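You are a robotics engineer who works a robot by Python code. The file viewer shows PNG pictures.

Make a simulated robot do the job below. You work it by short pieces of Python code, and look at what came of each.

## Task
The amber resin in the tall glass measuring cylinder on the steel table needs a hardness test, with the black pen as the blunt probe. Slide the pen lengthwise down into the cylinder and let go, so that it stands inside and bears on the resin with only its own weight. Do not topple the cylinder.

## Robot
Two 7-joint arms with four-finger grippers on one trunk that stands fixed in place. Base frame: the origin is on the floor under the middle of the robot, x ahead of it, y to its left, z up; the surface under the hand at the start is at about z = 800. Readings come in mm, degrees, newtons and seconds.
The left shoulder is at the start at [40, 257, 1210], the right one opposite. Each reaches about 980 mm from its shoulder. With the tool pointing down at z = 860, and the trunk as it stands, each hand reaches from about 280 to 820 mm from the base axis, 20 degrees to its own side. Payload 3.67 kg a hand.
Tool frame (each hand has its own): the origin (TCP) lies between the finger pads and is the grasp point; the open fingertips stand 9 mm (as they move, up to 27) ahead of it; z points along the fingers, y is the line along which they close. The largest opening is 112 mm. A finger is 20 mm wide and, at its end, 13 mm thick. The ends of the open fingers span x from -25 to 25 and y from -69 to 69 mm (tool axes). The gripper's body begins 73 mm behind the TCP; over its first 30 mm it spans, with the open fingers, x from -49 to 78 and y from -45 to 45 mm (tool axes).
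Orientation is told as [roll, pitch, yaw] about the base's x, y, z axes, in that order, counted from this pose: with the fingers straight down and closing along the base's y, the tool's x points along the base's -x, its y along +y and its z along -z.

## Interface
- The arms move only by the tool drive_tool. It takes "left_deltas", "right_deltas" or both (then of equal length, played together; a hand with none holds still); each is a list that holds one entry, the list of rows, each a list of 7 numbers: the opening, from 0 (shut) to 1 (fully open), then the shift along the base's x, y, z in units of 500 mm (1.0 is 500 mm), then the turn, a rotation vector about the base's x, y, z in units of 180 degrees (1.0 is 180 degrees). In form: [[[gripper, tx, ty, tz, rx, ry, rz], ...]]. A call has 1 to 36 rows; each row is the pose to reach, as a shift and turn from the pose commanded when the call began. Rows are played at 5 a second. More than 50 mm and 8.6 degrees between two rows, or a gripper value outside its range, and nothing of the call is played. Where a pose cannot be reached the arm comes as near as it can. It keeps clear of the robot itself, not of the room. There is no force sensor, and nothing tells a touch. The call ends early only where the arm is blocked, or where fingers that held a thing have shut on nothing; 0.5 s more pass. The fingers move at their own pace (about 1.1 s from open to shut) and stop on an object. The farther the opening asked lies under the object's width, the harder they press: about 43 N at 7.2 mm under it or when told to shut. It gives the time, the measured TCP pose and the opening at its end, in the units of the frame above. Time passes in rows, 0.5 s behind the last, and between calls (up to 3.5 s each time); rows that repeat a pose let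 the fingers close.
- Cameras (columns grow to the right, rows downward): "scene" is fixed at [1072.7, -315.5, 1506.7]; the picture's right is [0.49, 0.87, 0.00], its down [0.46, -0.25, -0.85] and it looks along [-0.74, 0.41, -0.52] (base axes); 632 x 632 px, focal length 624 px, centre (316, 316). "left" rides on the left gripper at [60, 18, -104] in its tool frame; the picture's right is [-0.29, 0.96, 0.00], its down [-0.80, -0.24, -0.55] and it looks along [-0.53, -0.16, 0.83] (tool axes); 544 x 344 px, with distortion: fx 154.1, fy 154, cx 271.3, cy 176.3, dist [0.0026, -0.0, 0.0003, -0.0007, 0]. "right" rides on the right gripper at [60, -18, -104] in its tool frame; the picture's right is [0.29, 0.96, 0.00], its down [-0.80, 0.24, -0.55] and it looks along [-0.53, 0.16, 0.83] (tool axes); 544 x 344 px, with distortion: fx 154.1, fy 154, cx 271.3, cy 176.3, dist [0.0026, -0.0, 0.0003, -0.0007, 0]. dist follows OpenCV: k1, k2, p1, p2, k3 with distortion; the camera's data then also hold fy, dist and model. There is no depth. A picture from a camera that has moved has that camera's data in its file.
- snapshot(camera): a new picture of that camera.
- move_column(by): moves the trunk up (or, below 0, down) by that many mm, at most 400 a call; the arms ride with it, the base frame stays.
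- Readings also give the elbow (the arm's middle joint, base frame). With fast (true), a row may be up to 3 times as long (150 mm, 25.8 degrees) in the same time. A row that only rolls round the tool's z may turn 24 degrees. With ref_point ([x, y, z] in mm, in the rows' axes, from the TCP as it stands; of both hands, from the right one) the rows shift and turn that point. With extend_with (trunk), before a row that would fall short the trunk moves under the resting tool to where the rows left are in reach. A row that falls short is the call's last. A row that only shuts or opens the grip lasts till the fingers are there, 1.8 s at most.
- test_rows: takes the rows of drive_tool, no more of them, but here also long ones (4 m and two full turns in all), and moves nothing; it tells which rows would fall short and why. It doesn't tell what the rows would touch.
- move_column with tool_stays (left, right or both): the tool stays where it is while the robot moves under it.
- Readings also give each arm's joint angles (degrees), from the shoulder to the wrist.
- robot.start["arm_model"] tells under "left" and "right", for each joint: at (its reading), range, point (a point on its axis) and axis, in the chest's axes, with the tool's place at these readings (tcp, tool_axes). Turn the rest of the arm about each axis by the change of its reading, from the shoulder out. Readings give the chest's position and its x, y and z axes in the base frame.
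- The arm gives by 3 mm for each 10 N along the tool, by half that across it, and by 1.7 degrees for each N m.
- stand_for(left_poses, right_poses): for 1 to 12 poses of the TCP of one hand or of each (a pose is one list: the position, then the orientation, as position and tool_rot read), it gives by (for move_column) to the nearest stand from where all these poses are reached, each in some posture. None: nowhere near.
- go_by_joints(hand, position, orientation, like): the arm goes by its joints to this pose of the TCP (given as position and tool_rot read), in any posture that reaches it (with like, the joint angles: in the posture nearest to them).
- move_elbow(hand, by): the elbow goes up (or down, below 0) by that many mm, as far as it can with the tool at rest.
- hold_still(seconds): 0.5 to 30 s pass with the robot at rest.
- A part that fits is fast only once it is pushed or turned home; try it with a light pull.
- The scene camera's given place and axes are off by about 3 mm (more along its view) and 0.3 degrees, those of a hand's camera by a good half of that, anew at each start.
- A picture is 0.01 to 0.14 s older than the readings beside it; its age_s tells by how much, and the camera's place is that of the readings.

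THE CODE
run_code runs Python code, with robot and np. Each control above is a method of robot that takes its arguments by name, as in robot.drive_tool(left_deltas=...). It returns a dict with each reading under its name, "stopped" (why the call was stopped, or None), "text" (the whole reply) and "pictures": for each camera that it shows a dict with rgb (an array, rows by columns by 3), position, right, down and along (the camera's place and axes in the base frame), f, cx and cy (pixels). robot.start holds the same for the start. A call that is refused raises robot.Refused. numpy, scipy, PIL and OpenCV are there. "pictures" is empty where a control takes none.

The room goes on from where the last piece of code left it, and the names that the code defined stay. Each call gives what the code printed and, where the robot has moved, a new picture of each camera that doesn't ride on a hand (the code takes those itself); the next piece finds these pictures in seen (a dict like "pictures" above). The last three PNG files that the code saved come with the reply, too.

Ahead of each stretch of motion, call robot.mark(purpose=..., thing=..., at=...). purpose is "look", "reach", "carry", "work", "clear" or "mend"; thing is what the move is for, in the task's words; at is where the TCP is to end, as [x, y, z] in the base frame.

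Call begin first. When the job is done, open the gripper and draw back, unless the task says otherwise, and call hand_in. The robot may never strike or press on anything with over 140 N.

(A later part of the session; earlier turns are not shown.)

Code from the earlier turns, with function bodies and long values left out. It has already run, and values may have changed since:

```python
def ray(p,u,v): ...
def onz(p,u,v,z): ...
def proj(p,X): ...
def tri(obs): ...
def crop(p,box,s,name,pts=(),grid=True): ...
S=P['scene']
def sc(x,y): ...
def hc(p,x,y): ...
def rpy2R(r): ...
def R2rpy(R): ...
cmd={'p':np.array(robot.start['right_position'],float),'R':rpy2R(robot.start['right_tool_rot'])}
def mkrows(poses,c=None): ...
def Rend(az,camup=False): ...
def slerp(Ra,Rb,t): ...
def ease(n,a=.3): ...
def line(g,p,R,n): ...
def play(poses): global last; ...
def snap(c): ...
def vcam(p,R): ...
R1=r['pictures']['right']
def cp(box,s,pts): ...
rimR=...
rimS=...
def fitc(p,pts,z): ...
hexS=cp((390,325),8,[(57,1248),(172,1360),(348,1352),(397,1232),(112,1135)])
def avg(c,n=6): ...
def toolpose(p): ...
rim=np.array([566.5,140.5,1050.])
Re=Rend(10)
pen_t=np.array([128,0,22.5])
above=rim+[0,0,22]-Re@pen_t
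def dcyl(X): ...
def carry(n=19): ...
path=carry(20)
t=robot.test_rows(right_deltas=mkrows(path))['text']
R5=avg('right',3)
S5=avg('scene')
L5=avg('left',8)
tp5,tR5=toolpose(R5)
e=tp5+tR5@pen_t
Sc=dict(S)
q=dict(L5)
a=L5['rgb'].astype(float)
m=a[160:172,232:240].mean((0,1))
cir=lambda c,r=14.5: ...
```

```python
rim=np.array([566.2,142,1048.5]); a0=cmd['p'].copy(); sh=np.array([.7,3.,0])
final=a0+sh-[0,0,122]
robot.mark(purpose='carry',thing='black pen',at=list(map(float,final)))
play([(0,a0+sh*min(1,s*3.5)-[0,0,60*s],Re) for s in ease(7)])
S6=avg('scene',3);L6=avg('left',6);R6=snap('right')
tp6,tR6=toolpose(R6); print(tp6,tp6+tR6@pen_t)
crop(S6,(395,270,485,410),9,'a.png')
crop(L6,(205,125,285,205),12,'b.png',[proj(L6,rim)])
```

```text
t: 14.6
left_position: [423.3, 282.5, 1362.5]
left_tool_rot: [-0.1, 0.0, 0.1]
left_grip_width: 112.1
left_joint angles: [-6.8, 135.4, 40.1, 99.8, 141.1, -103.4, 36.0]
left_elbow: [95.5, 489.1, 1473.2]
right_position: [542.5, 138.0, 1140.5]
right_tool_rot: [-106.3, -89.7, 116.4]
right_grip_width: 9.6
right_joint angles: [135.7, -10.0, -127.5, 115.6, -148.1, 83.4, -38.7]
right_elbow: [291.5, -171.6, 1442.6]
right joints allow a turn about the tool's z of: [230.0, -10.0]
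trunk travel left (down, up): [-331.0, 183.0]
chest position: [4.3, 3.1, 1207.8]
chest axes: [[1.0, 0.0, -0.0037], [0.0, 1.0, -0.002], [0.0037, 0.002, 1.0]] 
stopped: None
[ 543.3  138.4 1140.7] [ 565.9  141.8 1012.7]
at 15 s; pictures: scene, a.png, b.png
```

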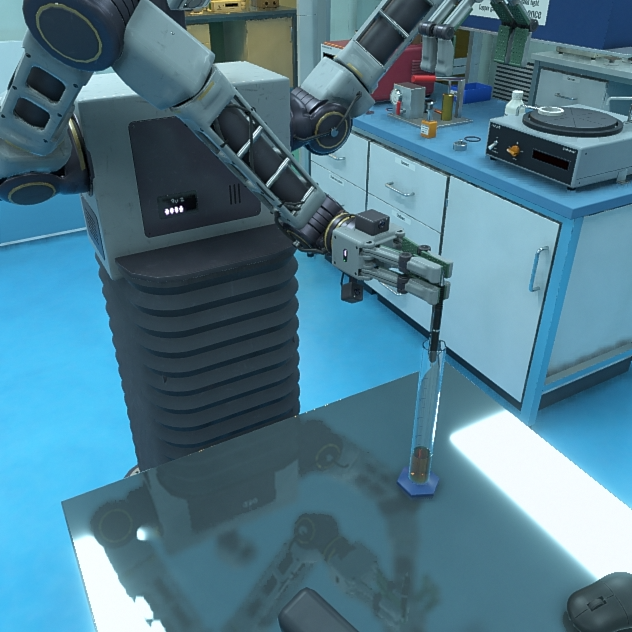

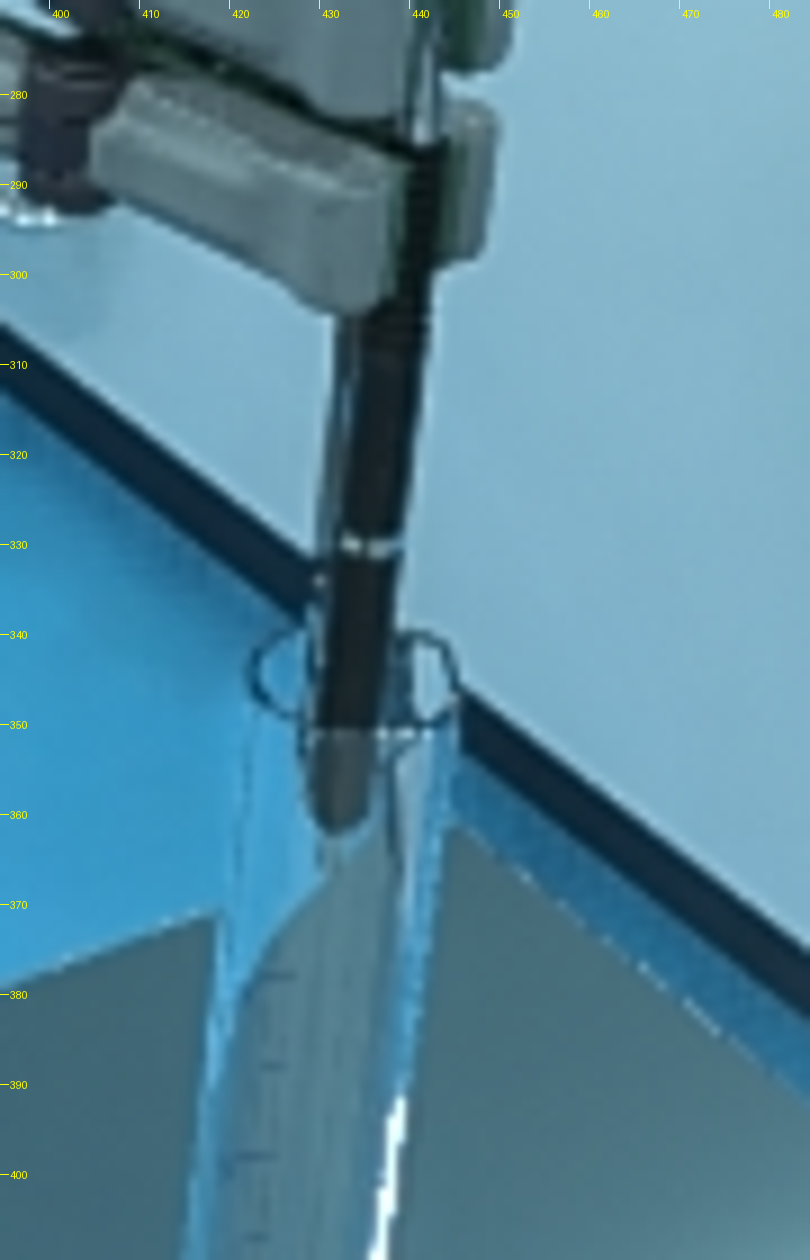

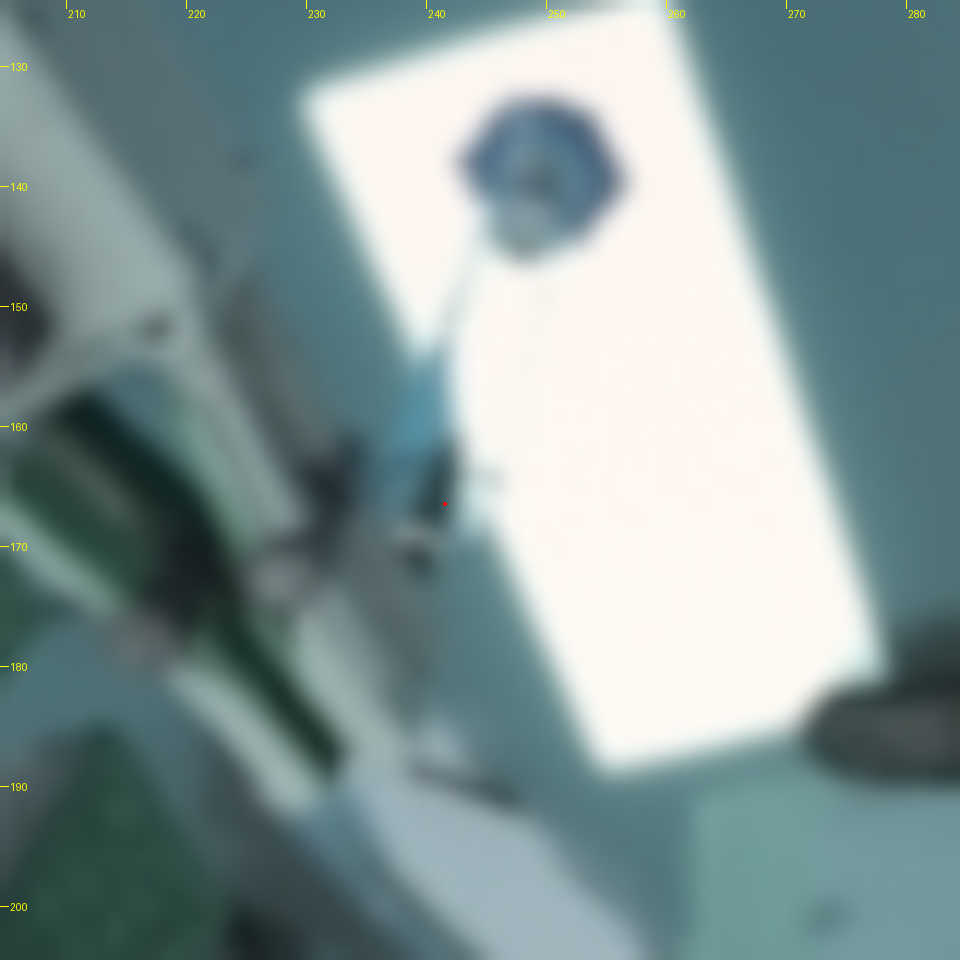

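```python
final=cmd['p']+[.5,.5,-61]
pl=line(0,final,Re,7)
t=robot.test_rows(right_deltas=mkrows(pl))['text'];print(t)
if 'every row is in reach' in t: play(pl)
S7=avg('scene',3);R7=snap('right'); print(toolpose(R7)[0])
crop(S7,(385,290,475,500),7,'a.png'); crop(R7,(200,0,380,230),5,'b.png')
```

```text
every row is in reach
t: 16.4
left_position: [423.6, 282.0, 1362.6]
left_tool_rot: [-0.1, 0.0, 0.1]
left_grip_width: 112.1
left_joint angles: [-6.8, 135.4, 40.1, 99.8, 141.1, -103.4, 36.0]
left_elbow: [93.0, 487.7, 1470.0]
right_position: [544.1, 140.1, 1080.4]
right_tool_rot: [-94.6, -89.7, 104.6]
right_grip_width: 9.6
right_joint angles: [126.9, -13.1, -131.0, 112.9, -153.3, 88.1, -36.5]
right_elbow: [322.5, -156.0, 1394.6]
right joints allow a turn about the tool's z of: [220.0, -10.0]
trunk travel left (down, up): [-331.0, 183.0]
chest position: [5.0, 2.5, 1208.9]
chest axes: [[1.0, 0.0, -0.004], [0.0, 1.0, -0.0017], [0.004, 0.0017, 1.0]] 
stopped: None
[ 545.2  138.6 1080.8]
at 16 s; pictures: scene, a.png, b.png
```

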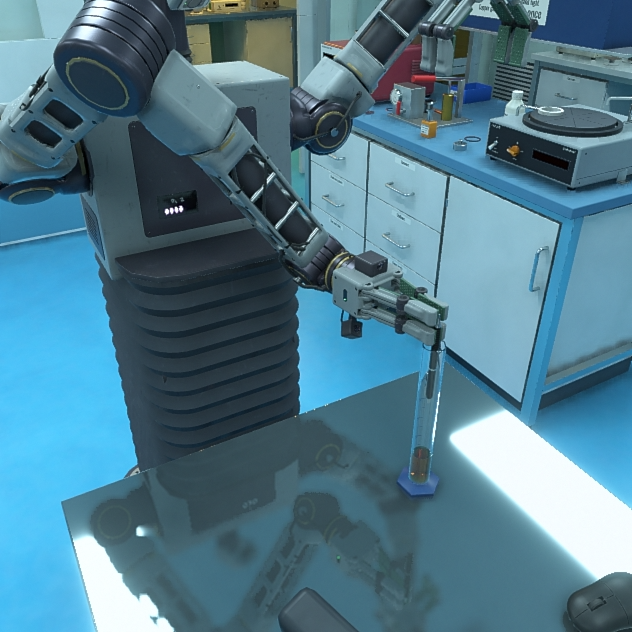

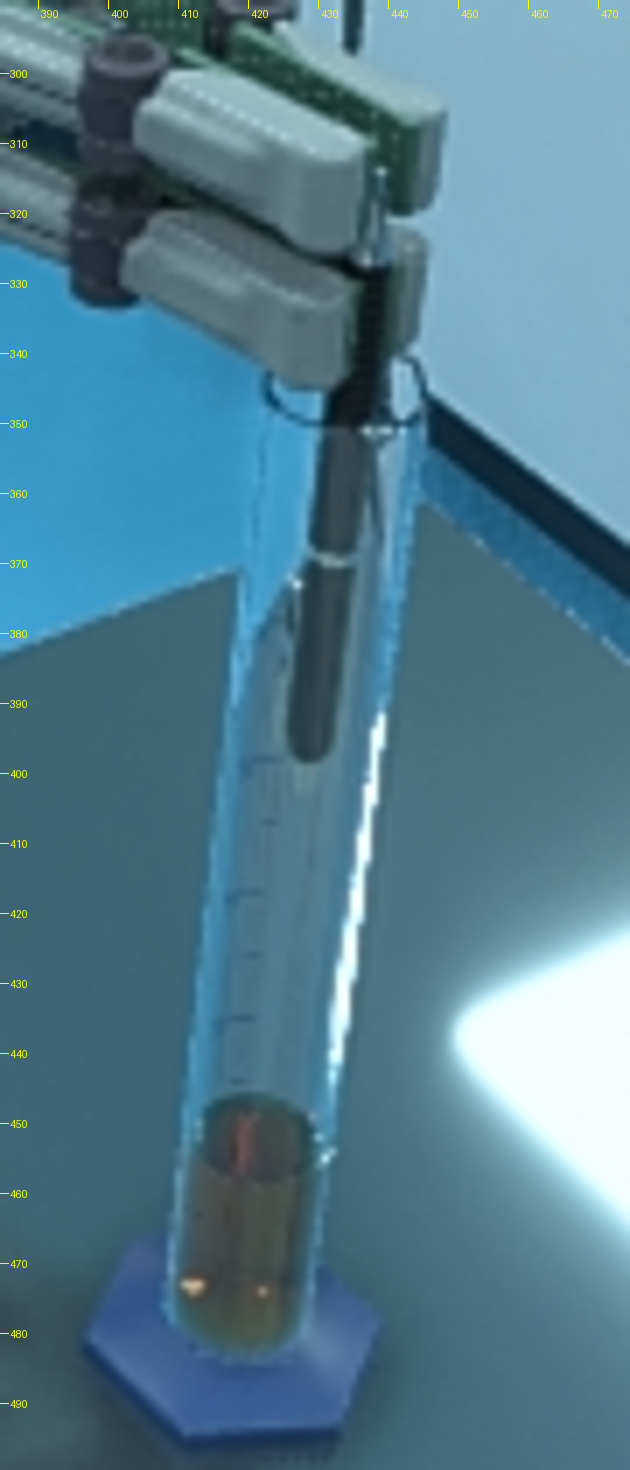

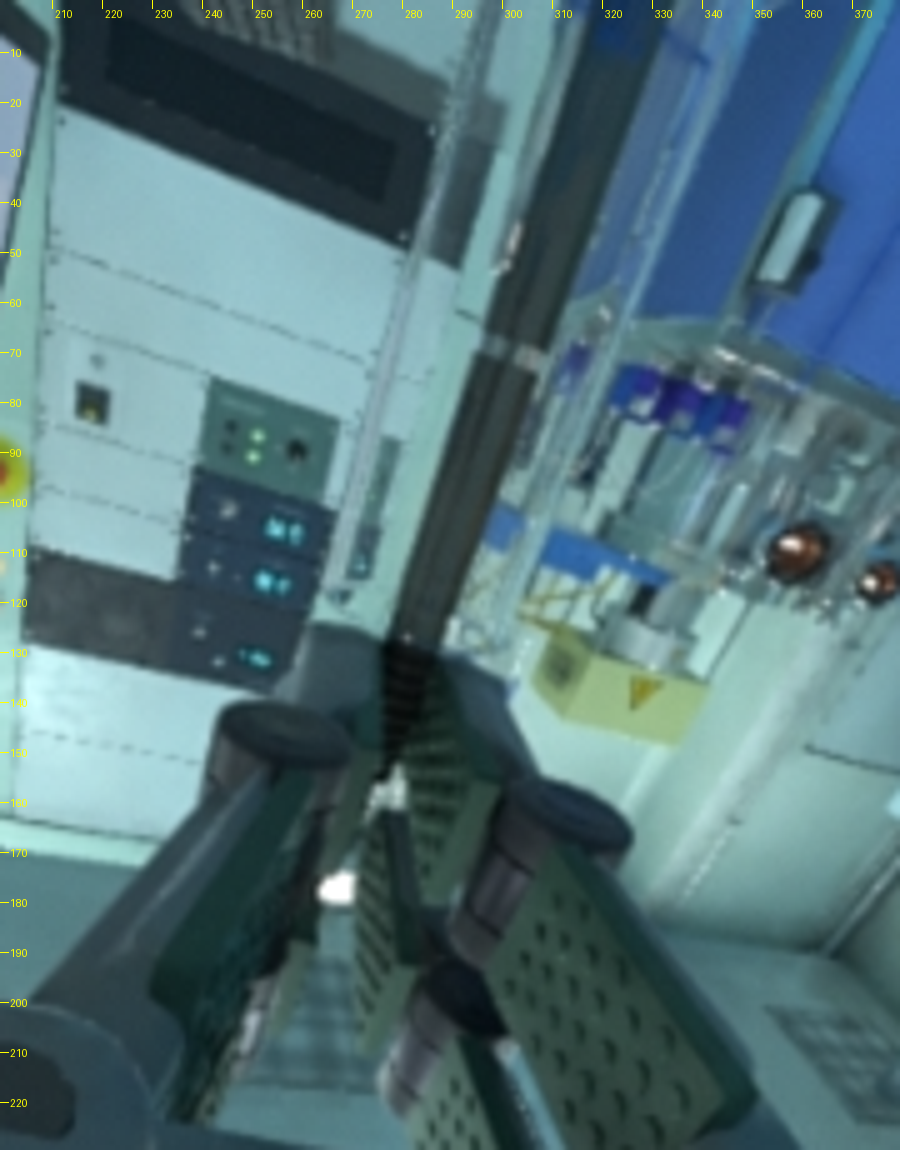

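```python
back=cmd['p']-75*Re[:,2]+[0,-25,70]
robot.mark(purpose='clear',thing='black pen',at=list(map(float,back)))
p0=cmd['p'].copy()
pl=[(.3,p0,Re)]+[(.3+.7*s,p0+(back-p0)*s,Re) for s in ease(6)]
t=robot.test_rows(right_deltas=mkrows(pl))['text'];print(t)
if 'every row is in reach' in t: play(pl)
S8=avg('scene',3)
crop(S8,(385,320,475,505),8,'a.png')
crop(S,(385,320,475,505),8,'b.png')
```

```text
every row is in reach
t: 18.9
left_position: [423.4, 282.4, 1362.5]
left_tool_rot: [-0.1, 0.0, 0.1]
left_grip_width: 112.1
left_joint angles: [-6.9, 135.4, 40.1, 99.7, 141.0, -103.4, 36.0]
left_elbow: [94.6, 488.8, 1469.9]
right_position: [470.7, 100.9, 1151.2]
right_tool_rot: [-60.6, -89.7, 70.8]
right_grip_width: 111.7
right_joint angles: [137.3, -4.5, -121.9, 129.1, -146.7, 92.9, -38.9]
right_elbow: [288.3, -201.2, 1452.1]
right joints allow a turn about the tool's z of: [230.0, -50.0]
trunk travel left (down, up): [-331.0, 183.0]
chest position: [4.5, 1.8, 1209.2]
chest axes: [[1.0, 0.0, -0.0034], [0.0, 1.0, -0.0016], [0.0034, 0.0016, 1.0]] 
stopped: None
at 19 s; pictures: scene, a.png, b.png
```

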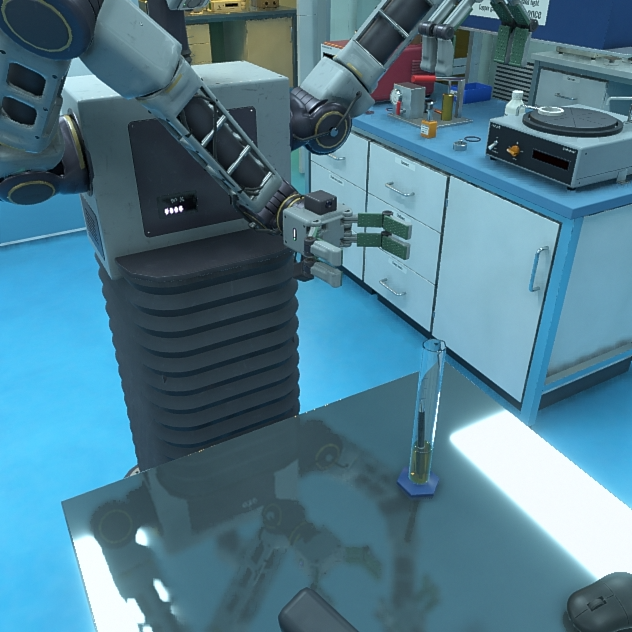

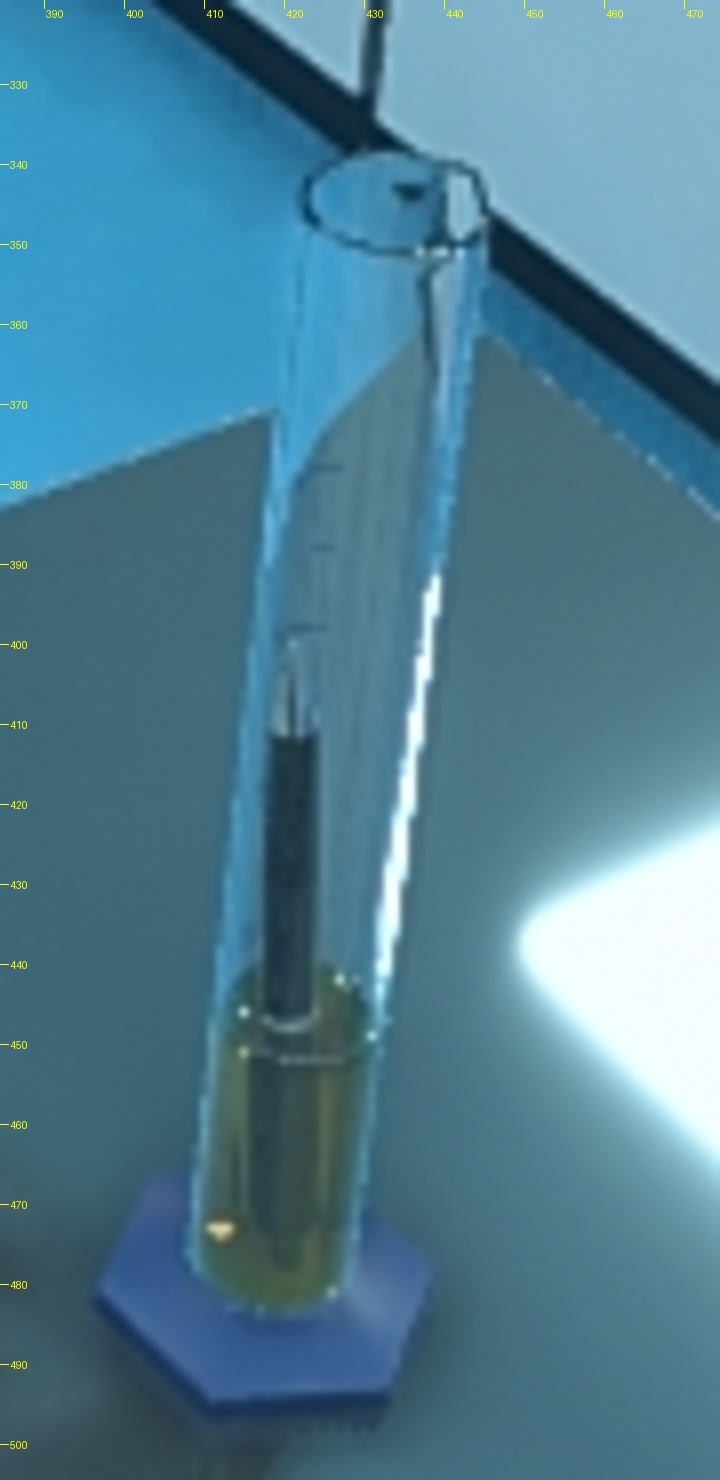

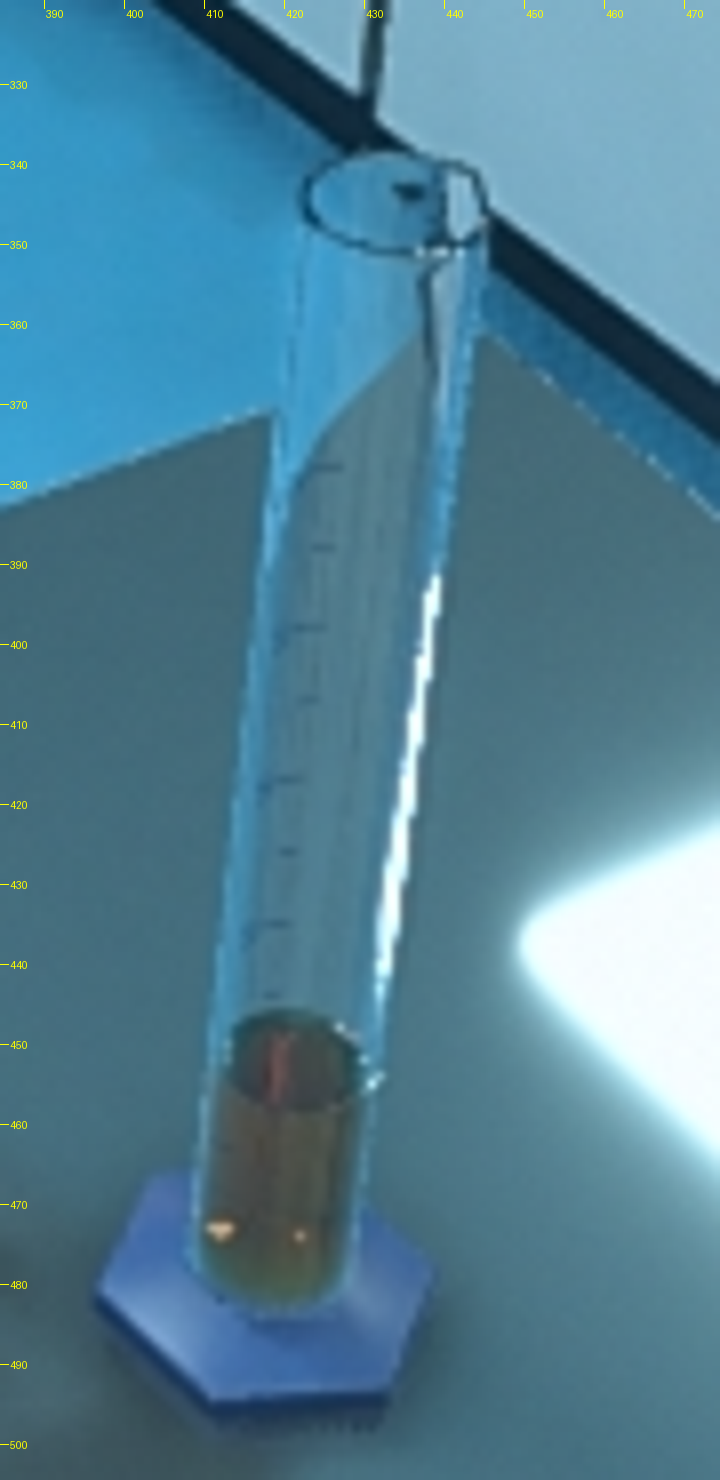

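```python
S9=avg('scene',3)
def zaxis(v):
    zs=np.arange(790,1060,.5); return zs[np.argmin([abs(proj(Sc,[566.2,142,z])[1]-v) for z in zs])]
print('resin before',zaxis(452),'after',zaxis(445.7),'pen low end',zaxis(477.5),'pen top',zaxis(399),'tube floor',zaxis(476.5))
print('change',np.abs(S9['rgb'][335:500,395:450].astype(float)-S8['rgb'][335:500,395:450]).mean())
crop(S9,(385,380,475,505),10,'a.png')
```

```text
resin before 859.5 after 871.5 pen low end 807.5 pen top 958.0 tube floor 809.5
change 0.4760697887970615
at 19 s; pictures: a.png
```

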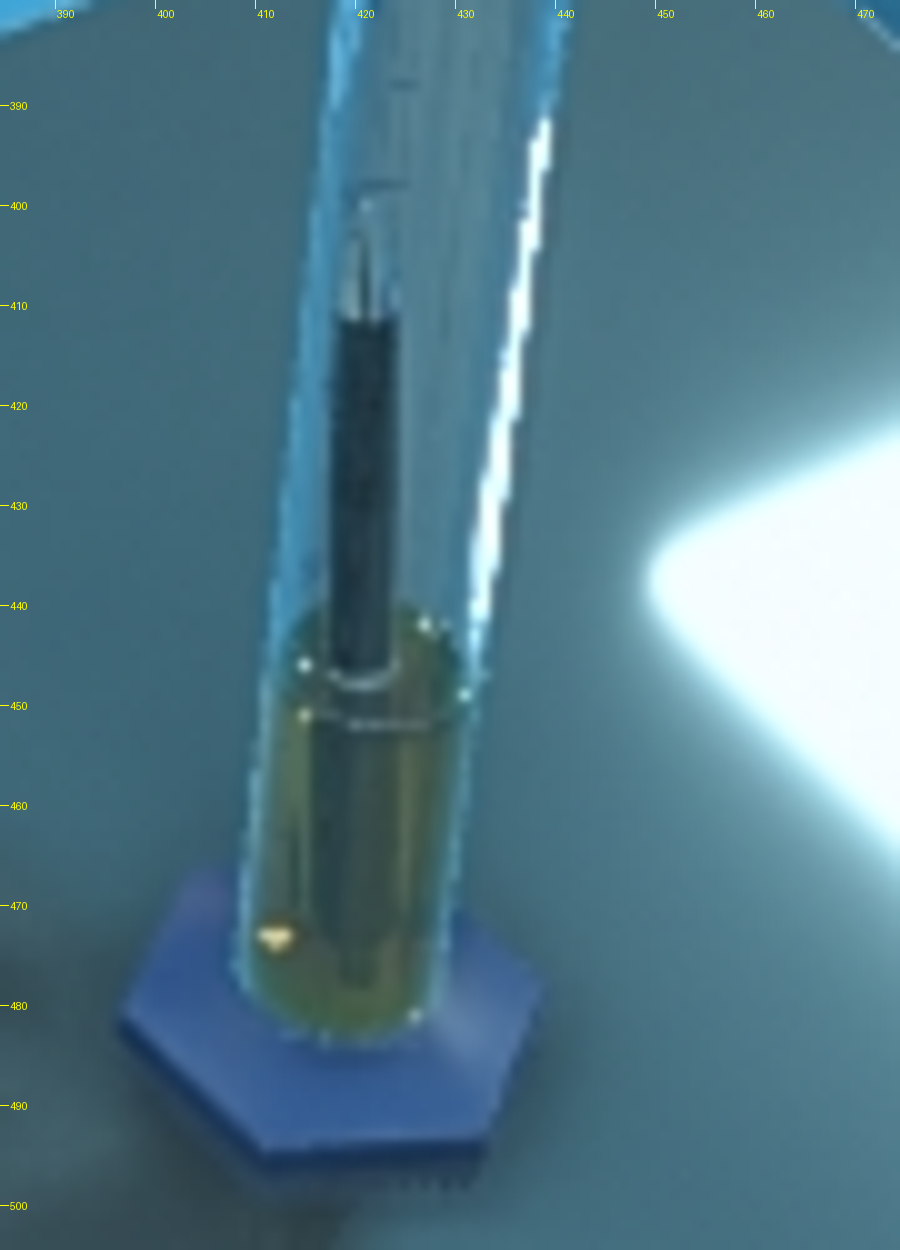

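Request:
hand_in()

```text
Handed in.
```

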